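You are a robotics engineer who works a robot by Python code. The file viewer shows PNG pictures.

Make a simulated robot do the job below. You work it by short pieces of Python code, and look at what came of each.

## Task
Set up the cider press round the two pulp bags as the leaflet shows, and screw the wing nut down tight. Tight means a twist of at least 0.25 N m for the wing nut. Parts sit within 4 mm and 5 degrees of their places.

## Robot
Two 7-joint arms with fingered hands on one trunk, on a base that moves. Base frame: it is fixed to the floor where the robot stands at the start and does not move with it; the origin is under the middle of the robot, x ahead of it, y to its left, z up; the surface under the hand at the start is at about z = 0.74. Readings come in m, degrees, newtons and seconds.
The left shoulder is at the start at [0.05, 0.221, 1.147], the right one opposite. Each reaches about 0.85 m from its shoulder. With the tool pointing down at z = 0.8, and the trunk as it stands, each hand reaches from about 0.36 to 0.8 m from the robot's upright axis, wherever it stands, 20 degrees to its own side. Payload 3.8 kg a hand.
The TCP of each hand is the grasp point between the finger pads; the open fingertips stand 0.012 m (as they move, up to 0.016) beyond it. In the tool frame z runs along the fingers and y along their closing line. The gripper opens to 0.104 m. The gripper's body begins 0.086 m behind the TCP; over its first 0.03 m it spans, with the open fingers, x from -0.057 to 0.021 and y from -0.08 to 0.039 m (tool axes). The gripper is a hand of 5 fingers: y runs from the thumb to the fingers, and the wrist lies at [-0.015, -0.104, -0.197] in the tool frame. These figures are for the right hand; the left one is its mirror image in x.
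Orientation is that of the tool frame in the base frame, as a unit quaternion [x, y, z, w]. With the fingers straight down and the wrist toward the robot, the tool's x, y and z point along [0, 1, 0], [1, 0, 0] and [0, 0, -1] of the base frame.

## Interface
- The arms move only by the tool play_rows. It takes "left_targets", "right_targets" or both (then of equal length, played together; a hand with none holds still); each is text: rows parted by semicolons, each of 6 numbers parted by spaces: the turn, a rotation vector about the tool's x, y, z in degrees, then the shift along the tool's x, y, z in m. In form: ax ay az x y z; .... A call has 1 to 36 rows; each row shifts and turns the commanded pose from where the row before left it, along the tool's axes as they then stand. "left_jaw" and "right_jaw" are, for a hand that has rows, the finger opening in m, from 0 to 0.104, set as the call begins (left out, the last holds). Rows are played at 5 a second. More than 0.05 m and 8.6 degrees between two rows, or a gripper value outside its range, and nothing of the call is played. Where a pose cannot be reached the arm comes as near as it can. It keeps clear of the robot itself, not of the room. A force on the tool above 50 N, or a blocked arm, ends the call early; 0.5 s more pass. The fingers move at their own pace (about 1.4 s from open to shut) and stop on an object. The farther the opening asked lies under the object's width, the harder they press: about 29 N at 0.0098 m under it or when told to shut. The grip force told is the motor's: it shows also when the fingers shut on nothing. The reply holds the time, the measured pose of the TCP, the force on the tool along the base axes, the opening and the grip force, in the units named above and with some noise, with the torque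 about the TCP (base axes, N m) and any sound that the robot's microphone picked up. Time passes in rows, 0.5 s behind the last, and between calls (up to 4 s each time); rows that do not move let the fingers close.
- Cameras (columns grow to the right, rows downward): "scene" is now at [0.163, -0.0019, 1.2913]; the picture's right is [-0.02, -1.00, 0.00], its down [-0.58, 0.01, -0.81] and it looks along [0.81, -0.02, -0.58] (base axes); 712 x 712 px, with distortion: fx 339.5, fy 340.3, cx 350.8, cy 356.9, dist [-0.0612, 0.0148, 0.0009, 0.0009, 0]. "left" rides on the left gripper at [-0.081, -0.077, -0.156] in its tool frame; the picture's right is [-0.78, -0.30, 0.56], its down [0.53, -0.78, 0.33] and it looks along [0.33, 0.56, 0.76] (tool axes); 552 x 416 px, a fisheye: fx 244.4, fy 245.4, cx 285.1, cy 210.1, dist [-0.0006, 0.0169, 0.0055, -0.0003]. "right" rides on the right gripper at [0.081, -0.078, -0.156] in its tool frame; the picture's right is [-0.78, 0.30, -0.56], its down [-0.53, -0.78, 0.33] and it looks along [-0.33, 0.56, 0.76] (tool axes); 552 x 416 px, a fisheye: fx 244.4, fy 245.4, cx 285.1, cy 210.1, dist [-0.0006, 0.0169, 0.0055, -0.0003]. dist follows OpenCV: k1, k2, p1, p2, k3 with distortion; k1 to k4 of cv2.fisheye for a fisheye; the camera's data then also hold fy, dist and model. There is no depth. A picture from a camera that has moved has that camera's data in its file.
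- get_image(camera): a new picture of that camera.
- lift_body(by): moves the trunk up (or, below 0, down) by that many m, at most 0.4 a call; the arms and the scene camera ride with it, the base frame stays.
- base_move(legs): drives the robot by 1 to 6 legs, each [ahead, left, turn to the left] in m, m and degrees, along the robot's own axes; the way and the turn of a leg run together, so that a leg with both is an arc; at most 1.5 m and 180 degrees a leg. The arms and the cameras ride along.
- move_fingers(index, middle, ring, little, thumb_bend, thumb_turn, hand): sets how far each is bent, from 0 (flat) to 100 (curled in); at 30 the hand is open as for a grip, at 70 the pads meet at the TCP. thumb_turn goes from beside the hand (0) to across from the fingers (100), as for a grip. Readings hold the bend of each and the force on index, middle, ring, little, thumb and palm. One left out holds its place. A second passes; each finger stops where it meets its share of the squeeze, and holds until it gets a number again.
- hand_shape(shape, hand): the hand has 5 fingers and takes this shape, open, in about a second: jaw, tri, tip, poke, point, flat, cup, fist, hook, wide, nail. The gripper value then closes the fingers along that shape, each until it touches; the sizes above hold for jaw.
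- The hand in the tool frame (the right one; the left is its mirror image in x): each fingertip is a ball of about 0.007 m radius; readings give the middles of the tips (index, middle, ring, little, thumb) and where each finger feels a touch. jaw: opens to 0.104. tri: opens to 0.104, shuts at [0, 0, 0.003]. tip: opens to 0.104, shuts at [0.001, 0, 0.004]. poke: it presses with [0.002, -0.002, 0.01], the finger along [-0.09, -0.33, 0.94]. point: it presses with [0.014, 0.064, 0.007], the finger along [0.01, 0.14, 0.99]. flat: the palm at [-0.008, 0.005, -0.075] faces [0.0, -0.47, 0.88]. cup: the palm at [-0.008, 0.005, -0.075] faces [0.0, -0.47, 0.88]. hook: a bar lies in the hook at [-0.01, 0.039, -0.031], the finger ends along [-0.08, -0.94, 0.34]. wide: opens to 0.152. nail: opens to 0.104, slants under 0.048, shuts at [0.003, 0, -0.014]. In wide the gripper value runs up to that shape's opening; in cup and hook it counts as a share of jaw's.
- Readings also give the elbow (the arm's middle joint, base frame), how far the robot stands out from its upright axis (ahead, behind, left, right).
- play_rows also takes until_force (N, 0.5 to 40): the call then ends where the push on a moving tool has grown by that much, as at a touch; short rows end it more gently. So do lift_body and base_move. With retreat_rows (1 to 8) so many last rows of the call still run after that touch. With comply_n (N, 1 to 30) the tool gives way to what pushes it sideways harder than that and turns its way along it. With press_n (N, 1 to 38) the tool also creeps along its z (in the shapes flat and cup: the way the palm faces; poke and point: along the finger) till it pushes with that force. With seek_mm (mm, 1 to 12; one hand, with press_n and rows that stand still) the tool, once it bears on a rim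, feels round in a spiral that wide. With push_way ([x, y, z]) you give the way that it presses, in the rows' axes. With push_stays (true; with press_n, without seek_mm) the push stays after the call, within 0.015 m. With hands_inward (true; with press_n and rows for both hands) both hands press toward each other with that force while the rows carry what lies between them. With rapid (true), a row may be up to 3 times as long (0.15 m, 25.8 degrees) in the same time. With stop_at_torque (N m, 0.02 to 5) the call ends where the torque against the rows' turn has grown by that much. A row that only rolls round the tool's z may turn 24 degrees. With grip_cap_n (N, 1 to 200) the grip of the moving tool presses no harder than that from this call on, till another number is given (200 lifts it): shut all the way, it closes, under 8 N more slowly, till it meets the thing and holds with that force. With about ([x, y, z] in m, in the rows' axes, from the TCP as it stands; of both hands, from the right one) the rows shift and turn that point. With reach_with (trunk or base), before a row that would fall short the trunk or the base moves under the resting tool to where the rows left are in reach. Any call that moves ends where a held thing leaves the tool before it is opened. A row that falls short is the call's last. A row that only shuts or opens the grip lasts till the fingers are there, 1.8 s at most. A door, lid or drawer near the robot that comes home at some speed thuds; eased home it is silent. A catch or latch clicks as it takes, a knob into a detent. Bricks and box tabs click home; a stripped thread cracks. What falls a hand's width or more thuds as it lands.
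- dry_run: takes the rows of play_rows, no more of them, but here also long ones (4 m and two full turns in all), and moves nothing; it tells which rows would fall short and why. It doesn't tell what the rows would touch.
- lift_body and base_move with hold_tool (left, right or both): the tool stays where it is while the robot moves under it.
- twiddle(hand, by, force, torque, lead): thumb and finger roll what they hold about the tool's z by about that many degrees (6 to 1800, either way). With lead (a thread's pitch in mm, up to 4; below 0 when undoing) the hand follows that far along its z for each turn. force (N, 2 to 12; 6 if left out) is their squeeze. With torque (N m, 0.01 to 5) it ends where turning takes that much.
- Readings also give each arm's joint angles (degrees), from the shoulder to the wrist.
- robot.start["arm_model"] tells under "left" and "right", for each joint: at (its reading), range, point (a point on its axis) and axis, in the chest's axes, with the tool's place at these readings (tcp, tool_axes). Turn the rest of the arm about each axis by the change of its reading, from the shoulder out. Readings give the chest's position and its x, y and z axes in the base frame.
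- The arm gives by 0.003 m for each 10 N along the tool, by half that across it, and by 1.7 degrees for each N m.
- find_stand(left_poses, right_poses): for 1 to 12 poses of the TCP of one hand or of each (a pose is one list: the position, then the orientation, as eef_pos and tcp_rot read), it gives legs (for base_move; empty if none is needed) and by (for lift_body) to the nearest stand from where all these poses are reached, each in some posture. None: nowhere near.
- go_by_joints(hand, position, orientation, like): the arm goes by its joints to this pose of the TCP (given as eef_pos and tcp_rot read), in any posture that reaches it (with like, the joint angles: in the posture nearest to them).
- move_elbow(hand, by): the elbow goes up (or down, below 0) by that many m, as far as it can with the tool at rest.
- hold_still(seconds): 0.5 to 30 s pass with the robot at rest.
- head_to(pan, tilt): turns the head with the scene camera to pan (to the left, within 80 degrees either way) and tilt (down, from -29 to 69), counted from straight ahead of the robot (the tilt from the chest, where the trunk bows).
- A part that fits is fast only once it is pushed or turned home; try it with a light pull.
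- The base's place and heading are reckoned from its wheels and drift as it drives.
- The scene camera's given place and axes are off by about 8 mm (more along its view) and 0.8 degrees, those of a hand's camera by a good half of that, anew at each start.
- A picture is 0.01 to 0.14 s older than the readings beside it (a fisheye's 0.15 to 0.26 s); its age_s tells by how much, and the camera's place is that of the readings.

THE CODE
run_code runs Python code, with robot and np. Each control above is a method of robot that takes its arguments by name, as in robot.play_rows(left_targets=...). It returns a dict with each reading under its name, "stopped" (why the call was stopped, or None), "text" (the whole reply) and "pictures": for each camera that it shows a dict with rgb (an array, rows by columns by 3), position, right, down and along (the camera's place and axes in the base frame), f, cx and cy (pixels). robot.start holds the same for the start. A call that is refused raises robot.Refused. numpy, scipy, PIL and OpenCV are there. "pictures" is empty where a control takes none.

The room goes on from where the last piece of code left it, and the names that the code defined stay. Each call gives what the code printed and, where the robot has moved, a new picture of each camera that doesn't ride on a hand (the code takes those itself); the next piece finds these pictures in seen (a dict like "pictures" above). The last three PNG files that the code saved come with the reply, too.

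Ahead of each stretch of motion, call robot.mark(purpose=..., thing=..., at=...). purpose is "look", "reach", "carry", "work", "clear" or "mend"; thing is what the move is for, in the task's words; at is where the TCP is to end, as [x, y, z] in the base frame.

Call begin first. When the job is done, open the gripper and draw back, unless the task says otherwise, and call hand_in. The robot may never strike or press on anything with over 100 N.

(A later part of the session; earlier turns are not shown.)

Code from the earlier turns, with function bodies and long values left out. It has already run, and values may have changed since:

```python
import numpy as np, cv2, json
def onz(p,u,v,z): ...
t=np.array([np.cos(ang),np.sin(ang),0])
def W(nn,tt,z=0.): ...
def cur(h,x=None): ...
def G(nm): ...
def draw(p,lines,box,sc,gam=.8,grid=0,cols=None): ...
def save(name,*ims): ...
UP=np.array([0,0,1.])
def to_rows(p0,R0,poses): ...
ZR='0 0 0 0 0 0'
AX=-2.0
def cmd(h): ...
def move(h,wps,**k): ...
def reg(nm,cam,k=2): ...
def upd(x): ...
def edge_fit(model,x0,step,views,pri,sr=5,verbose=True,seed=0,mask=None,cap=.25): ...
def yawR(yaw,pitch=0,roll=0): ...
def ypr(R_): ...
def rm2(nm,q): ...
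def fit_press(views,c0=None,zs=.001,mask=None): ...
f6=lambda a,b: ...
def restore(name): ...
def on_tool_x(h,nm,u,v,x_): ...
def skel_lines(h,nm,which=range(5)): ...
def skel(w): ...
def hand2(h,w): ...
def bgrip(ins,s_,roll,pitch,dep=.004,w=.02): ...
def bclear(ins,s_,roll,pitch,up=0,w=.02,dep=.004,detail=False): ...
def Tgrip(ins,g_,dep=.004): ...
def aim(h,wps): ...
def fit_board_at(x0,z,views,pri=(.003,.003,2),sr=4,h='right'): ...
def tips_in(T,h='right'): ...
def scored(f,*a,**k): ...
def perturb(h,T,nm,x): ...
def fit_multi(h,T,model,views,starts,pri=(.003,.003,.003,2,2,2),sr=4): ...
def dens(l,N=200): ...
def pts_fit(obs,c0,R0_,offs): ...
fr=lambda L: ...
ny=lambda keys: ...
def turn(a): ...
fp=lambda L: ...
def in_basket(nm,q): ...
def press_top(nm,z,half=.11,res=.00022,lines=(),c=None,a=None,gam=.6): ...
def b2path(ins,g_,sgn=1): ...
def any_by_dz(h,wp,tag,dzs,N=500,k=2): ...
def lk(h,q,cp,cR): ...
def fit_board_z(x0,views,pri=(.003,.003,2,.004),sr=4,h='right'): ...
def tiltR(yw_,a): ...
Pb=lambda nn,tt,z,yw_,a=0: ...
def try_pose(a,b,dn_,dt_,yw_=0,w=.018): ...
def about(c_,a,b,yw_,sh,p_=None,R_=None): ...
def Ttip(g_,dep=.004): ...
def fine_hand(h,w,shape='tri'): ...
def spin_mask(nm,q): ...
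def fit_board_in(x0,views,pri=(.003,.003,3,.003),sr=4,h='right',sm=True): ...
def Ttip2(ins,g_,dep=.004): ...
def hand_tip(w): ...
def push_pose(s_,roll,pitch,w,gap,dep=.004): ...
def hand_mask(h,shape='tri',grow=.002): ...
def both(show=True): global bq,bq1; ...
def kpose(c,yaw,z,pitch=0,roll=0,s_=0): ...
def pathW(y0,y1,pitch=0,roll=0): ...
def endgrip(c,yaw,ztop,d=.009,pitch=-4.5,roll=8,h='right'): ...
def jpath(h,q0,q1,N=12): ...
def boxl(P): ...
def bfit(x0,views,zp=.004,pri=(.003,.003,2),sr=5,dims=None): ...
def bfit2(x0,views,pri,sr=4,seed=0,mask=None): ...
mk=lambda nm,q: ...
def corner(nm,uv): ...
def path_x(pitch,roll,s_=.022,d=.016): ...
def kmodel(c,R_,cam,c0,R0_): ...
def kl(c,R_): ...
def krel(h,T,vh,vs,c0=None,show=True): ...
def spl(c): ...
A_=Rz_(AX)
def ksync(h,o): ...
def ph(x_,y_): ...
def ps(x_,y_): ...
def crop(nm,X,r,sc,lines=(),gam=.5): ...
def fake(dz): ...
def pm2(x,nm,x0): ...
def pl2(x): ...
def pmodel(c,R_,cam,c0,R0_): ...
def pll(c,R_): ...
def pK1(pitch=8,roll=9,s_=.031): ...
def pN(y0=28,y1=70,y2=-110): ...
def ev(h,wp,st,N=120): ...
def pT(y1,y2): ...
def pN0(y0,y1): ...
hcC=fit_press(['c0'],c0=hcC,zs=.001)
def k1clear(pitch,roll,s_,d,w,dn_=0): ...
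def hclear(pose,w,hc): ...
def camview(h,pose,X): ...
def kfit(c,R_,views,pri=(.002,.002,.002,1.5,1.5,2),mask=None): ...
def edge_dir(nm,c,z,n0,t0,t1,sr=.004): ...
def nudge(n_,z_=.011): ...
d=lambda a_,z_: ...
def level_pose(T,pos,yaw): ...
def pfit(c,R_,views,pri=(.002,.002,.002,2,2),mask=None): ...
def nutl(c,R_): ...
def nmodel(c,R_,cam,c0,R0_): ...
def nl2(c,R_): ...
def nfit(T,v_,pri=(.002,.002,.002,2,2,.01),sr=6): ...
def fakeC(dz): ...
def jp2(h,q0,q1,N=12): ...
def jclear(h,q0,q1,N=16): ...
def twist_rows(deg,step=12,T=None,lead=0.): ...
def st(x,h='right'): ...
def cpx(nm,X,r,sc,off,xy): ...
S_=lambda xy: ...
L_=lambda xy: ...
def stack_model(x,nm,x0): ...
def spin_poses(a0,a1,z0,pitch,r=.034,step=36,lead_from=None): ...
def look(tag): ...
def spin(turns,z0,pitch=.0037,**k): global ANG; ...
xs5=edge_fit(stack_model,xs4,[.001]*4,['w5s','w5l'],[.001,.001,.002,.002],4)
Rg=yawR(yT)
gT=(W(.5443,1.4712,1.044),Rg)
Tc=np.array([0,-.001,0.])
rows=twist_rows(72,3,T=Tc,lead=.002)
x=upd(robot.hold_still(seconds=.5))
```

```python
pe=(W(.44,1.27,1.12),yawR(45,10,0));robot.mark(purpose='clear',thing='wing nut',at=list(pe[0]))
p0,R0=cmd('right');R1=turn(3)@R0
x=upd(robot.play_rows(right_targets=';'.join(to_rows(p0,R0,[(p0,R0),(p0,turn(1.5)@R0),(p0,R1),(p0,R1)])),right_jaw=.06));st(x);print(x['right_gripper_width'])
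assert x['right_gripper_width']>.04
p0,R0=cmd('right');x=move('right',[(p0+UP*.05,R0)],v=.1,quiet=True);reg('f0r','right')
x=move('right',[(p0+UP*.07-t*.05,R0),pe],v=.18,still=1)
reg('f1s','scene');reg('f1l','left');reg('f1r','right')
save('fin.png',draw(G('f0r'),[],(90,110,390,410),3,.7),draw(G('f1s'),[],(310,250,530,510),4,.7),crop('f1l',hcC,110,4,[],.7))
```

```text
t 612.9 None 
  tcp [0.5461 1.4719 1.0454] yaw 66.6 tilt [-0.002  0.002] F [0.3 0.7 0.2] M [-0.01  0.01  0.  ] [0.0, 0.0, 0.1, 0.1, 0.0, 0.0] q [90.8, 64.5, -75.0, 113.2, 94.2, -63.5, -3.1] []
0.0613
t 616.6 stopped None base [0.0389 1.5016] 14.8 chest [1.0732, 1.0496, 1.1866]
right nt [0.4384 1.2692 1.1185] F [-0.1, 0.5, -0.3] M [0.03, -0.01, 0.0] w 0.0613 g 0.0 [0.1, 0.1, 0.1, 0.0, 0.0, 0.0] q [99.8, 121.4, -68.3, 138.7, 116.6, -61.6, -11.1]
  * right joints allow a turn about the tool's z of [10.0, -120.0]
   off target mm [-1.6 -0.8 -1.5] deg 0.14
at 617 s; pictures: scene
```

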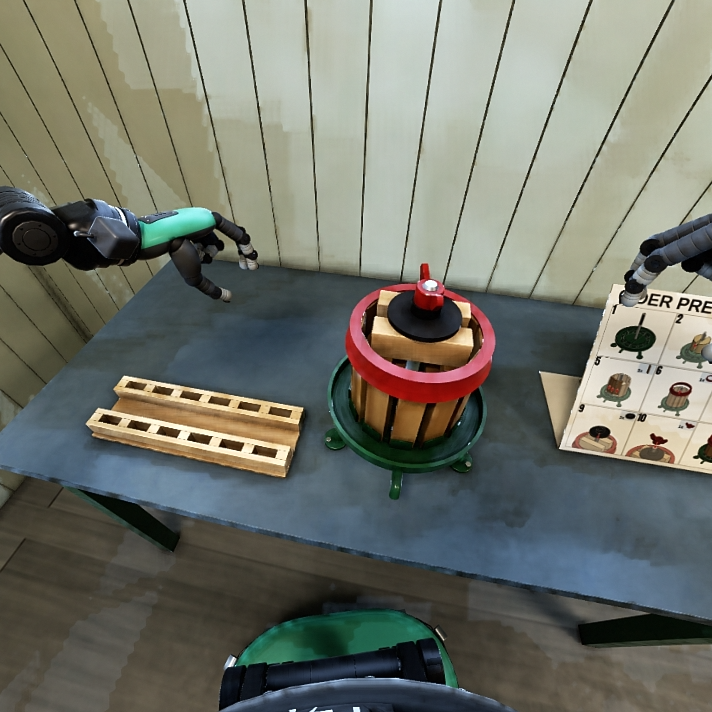

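```python
hs=fit_press(['f1s'],c0=hcC);hl=fit_press(['f1l'],c0=hcC,zs=.002);hr=fit_press(['f0r'],c0=hcC,zs=.002)
for nm,h_ in (('f1s',hs),('f1l',hl)):
    cp_,Rp_=pfit(h_+UP*.0165,np.eye(3),[nm]);print(nm,'plate',(A_.T@(cp_-h_)*1e3).round(1),ypr(Rp_)[1])
    def offplate(nm_,q,cp_=cp_):
        X=onz(G(nm_),q[0],q[1],cp_[2]+.005);return np.linalg.norm((X-cp_)[:2])>.054
    for sg in (1,-1):
        c,R_=kfit(h_+A_@np.array([sg*.029,0,-.023]),A_,[nm],mask=offplate);print('   block',(A_.T@(c-h_)*1e3).round(1),round(ypr(R_)[0]-AX,1),ypr(R_)[1])
print(edge_fit(stack_model,xs5,[.001]*4,['f1s','f1l'],[.001,.001,.002,.002],4))
ln=lambda h_:[[h_*[1,1,0]+A_@np.array([a_,-.07,0]),h_*[1,1,0]+A_@np.array([a_,.07,0])] for a_ in (.0465,.0125,-.0125,-.0465)]+[[h_*[1,1,0]+A_@np.array([-.05,b_,0]),h_*[1,1,0]+A_@np.array([.05,b_,0])] for b_ in (.064,-.064)]
save('fin2.png',press_top('f0r',hr[2]+.0172,lines=ln(hr),c=hr*[1,1,0],res=.0003),press_top('f1s',hs[2]+.0172,lines=ln(hs),c=hs*[1,1,0],res=.0003),press_top('f1l',hl[2]+.0172,lines=ln(hl),c=hl*[1,1,0],res=.0003))
```

```text
edge_fit ['f1s'] [ 0.0005  0.0002 -0.0002] score 88.9 of 235
 hoop [0.5449 1.4704 0.9833]
edge_fit ['f1l'] [ 0.0009  0.0016 -0.0003] score 74.3 of 201
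 hoop [0.5453 1.4718 0.9832]
edge_fit ['f0r'] [0.0019 0.0007 0.0043] score 89.0 of 245
 hoop [0.5463 1.4709 0.9878]
edge_fit ['f1s'] [-0.0001 -0.0011 -0.0001  0.6266 -0.6912] score 38.4 of 104
f1s plate [-0.  -1.1 16.4] [-0.012 -0.011]
edge_fit ['f1s'] [ 0.0004  0.0003  0.0007  0.1208  0.042  -0.5389] score 14.2 of 48
   block [ 29.4   0.3 -22.3] -0.5 [ 0.001 -0.002]
edge_fit ['f1s'] [-0.      0.0002  0.0001 -0.4488 -0.0881  0.8271] score 27.5 of 83
   block [-29.    0.2 -22.9] 0.8 [-0.002  0.008]
edge_fit ['f1l'] [ 0.     -0.0007  0.0003 -1.084   0.1717] score 30.7 of 106
f1l plate [ 0.1 -0.7 16.8] [0.003 0.019]
edge_fit ['f1l'] [ 0.0005 -0.0013  0.0017 -1.3574  0.4006 -0.8969] score 14.0 of 60
   block [ 29.6  -1.3 -21.3] -0.9 [0.007 0.024]
edge_fit ['f1l'] [ 0.0003  0.0007 -0.0004 -0.4465 -0.0381  0.2097] score 24.3 of 88
   block [-28.8   0.7 -23.4] 0.2 [-0.001  0.008]
edge_fit ['f1s', 'f1l'] [0.5455 1.4706 1.0265 1.0497] score 22.8 of 112
[0.5455 1.4706 1.0265 1.0497]
at 617 s; pictures: none, as the robot has not moved
```

View /workdir/runs/start0/fin.png

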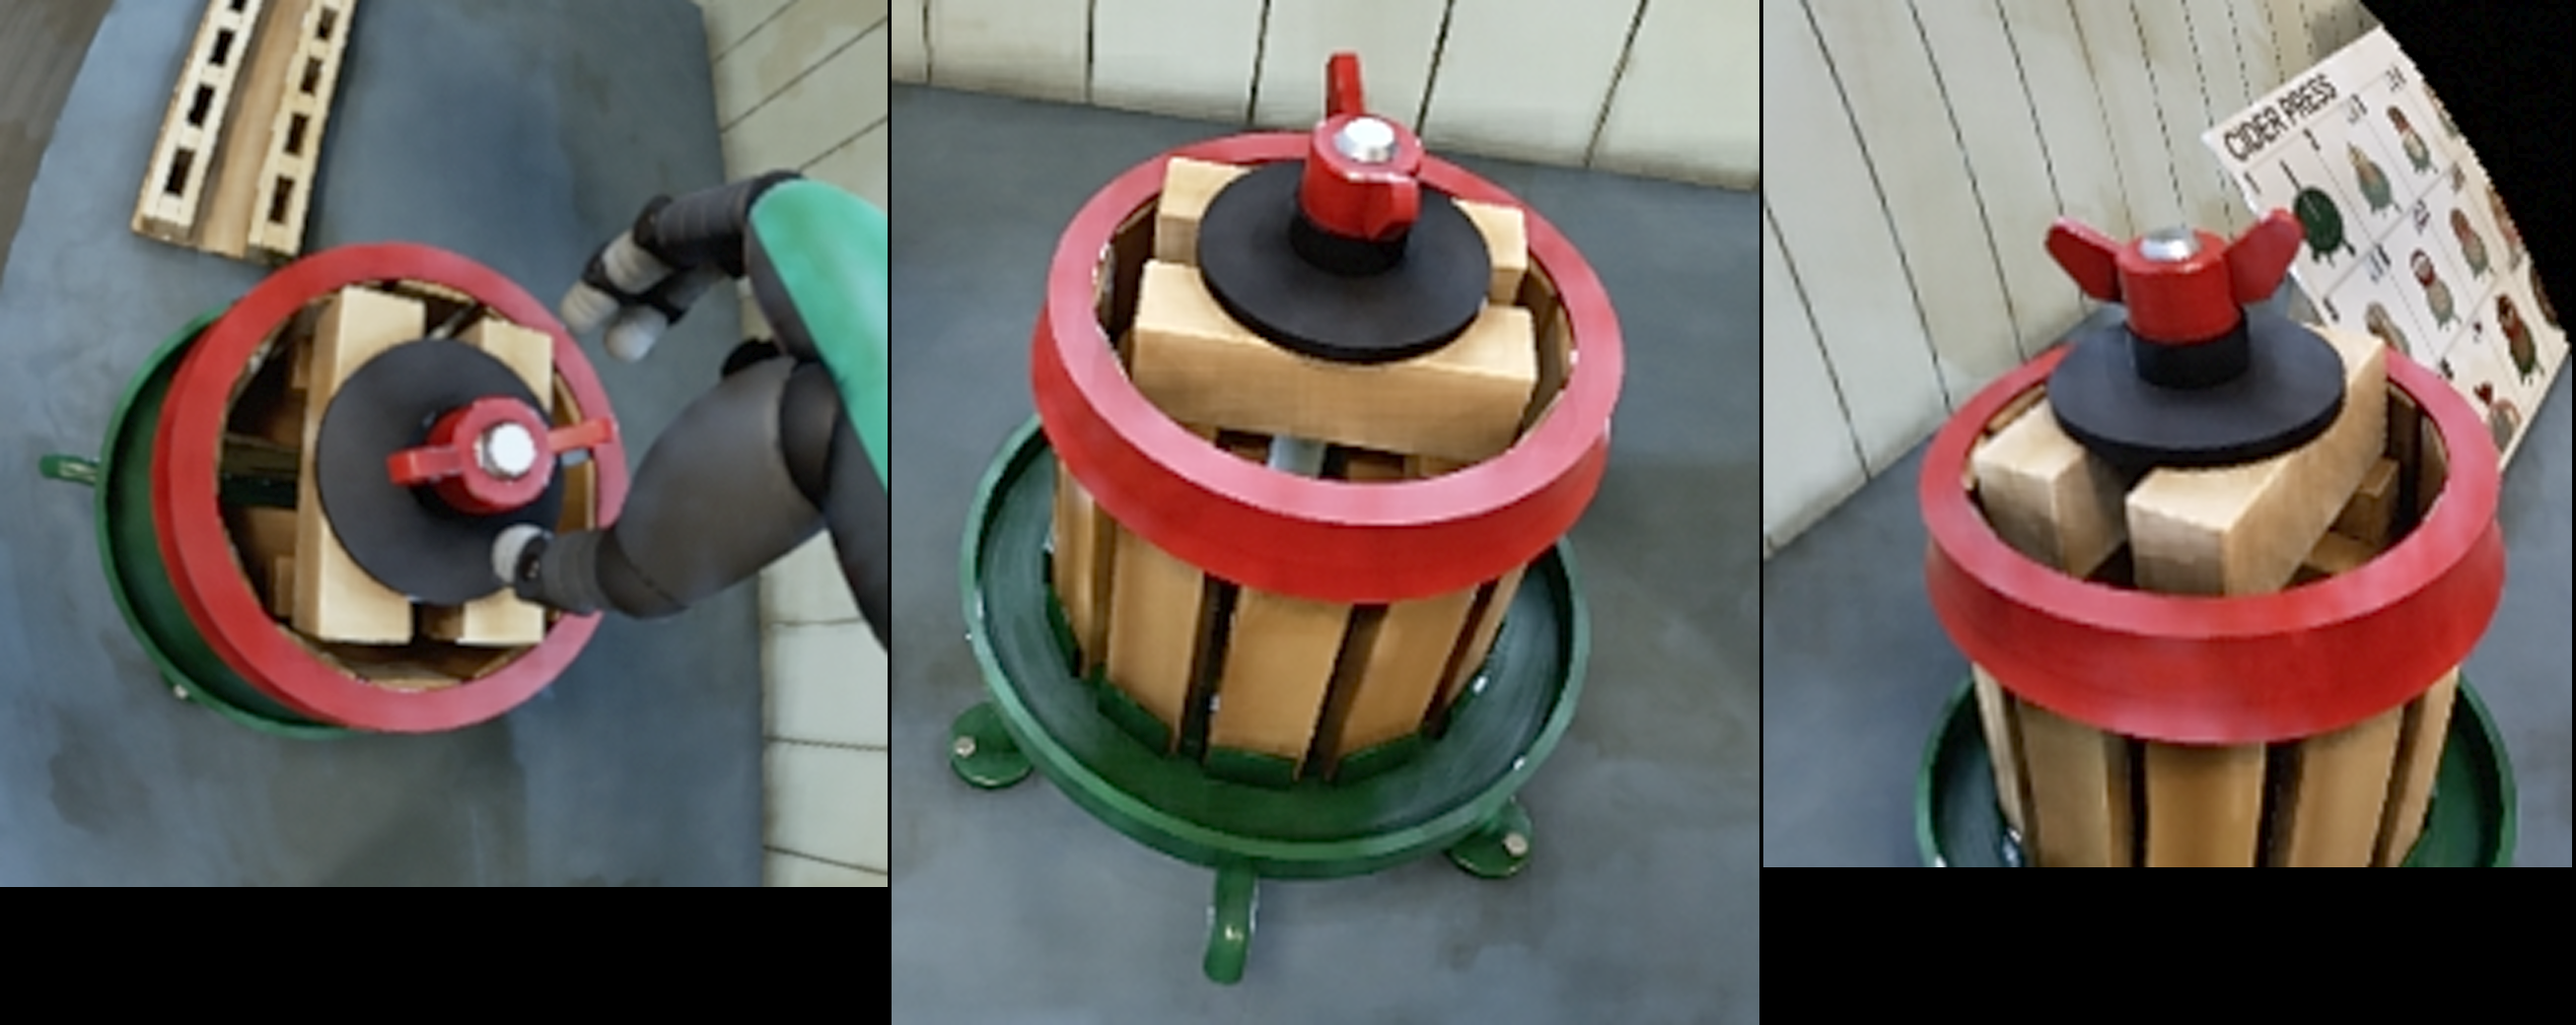

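Request:
hand_in()

```text
Handed in.
```

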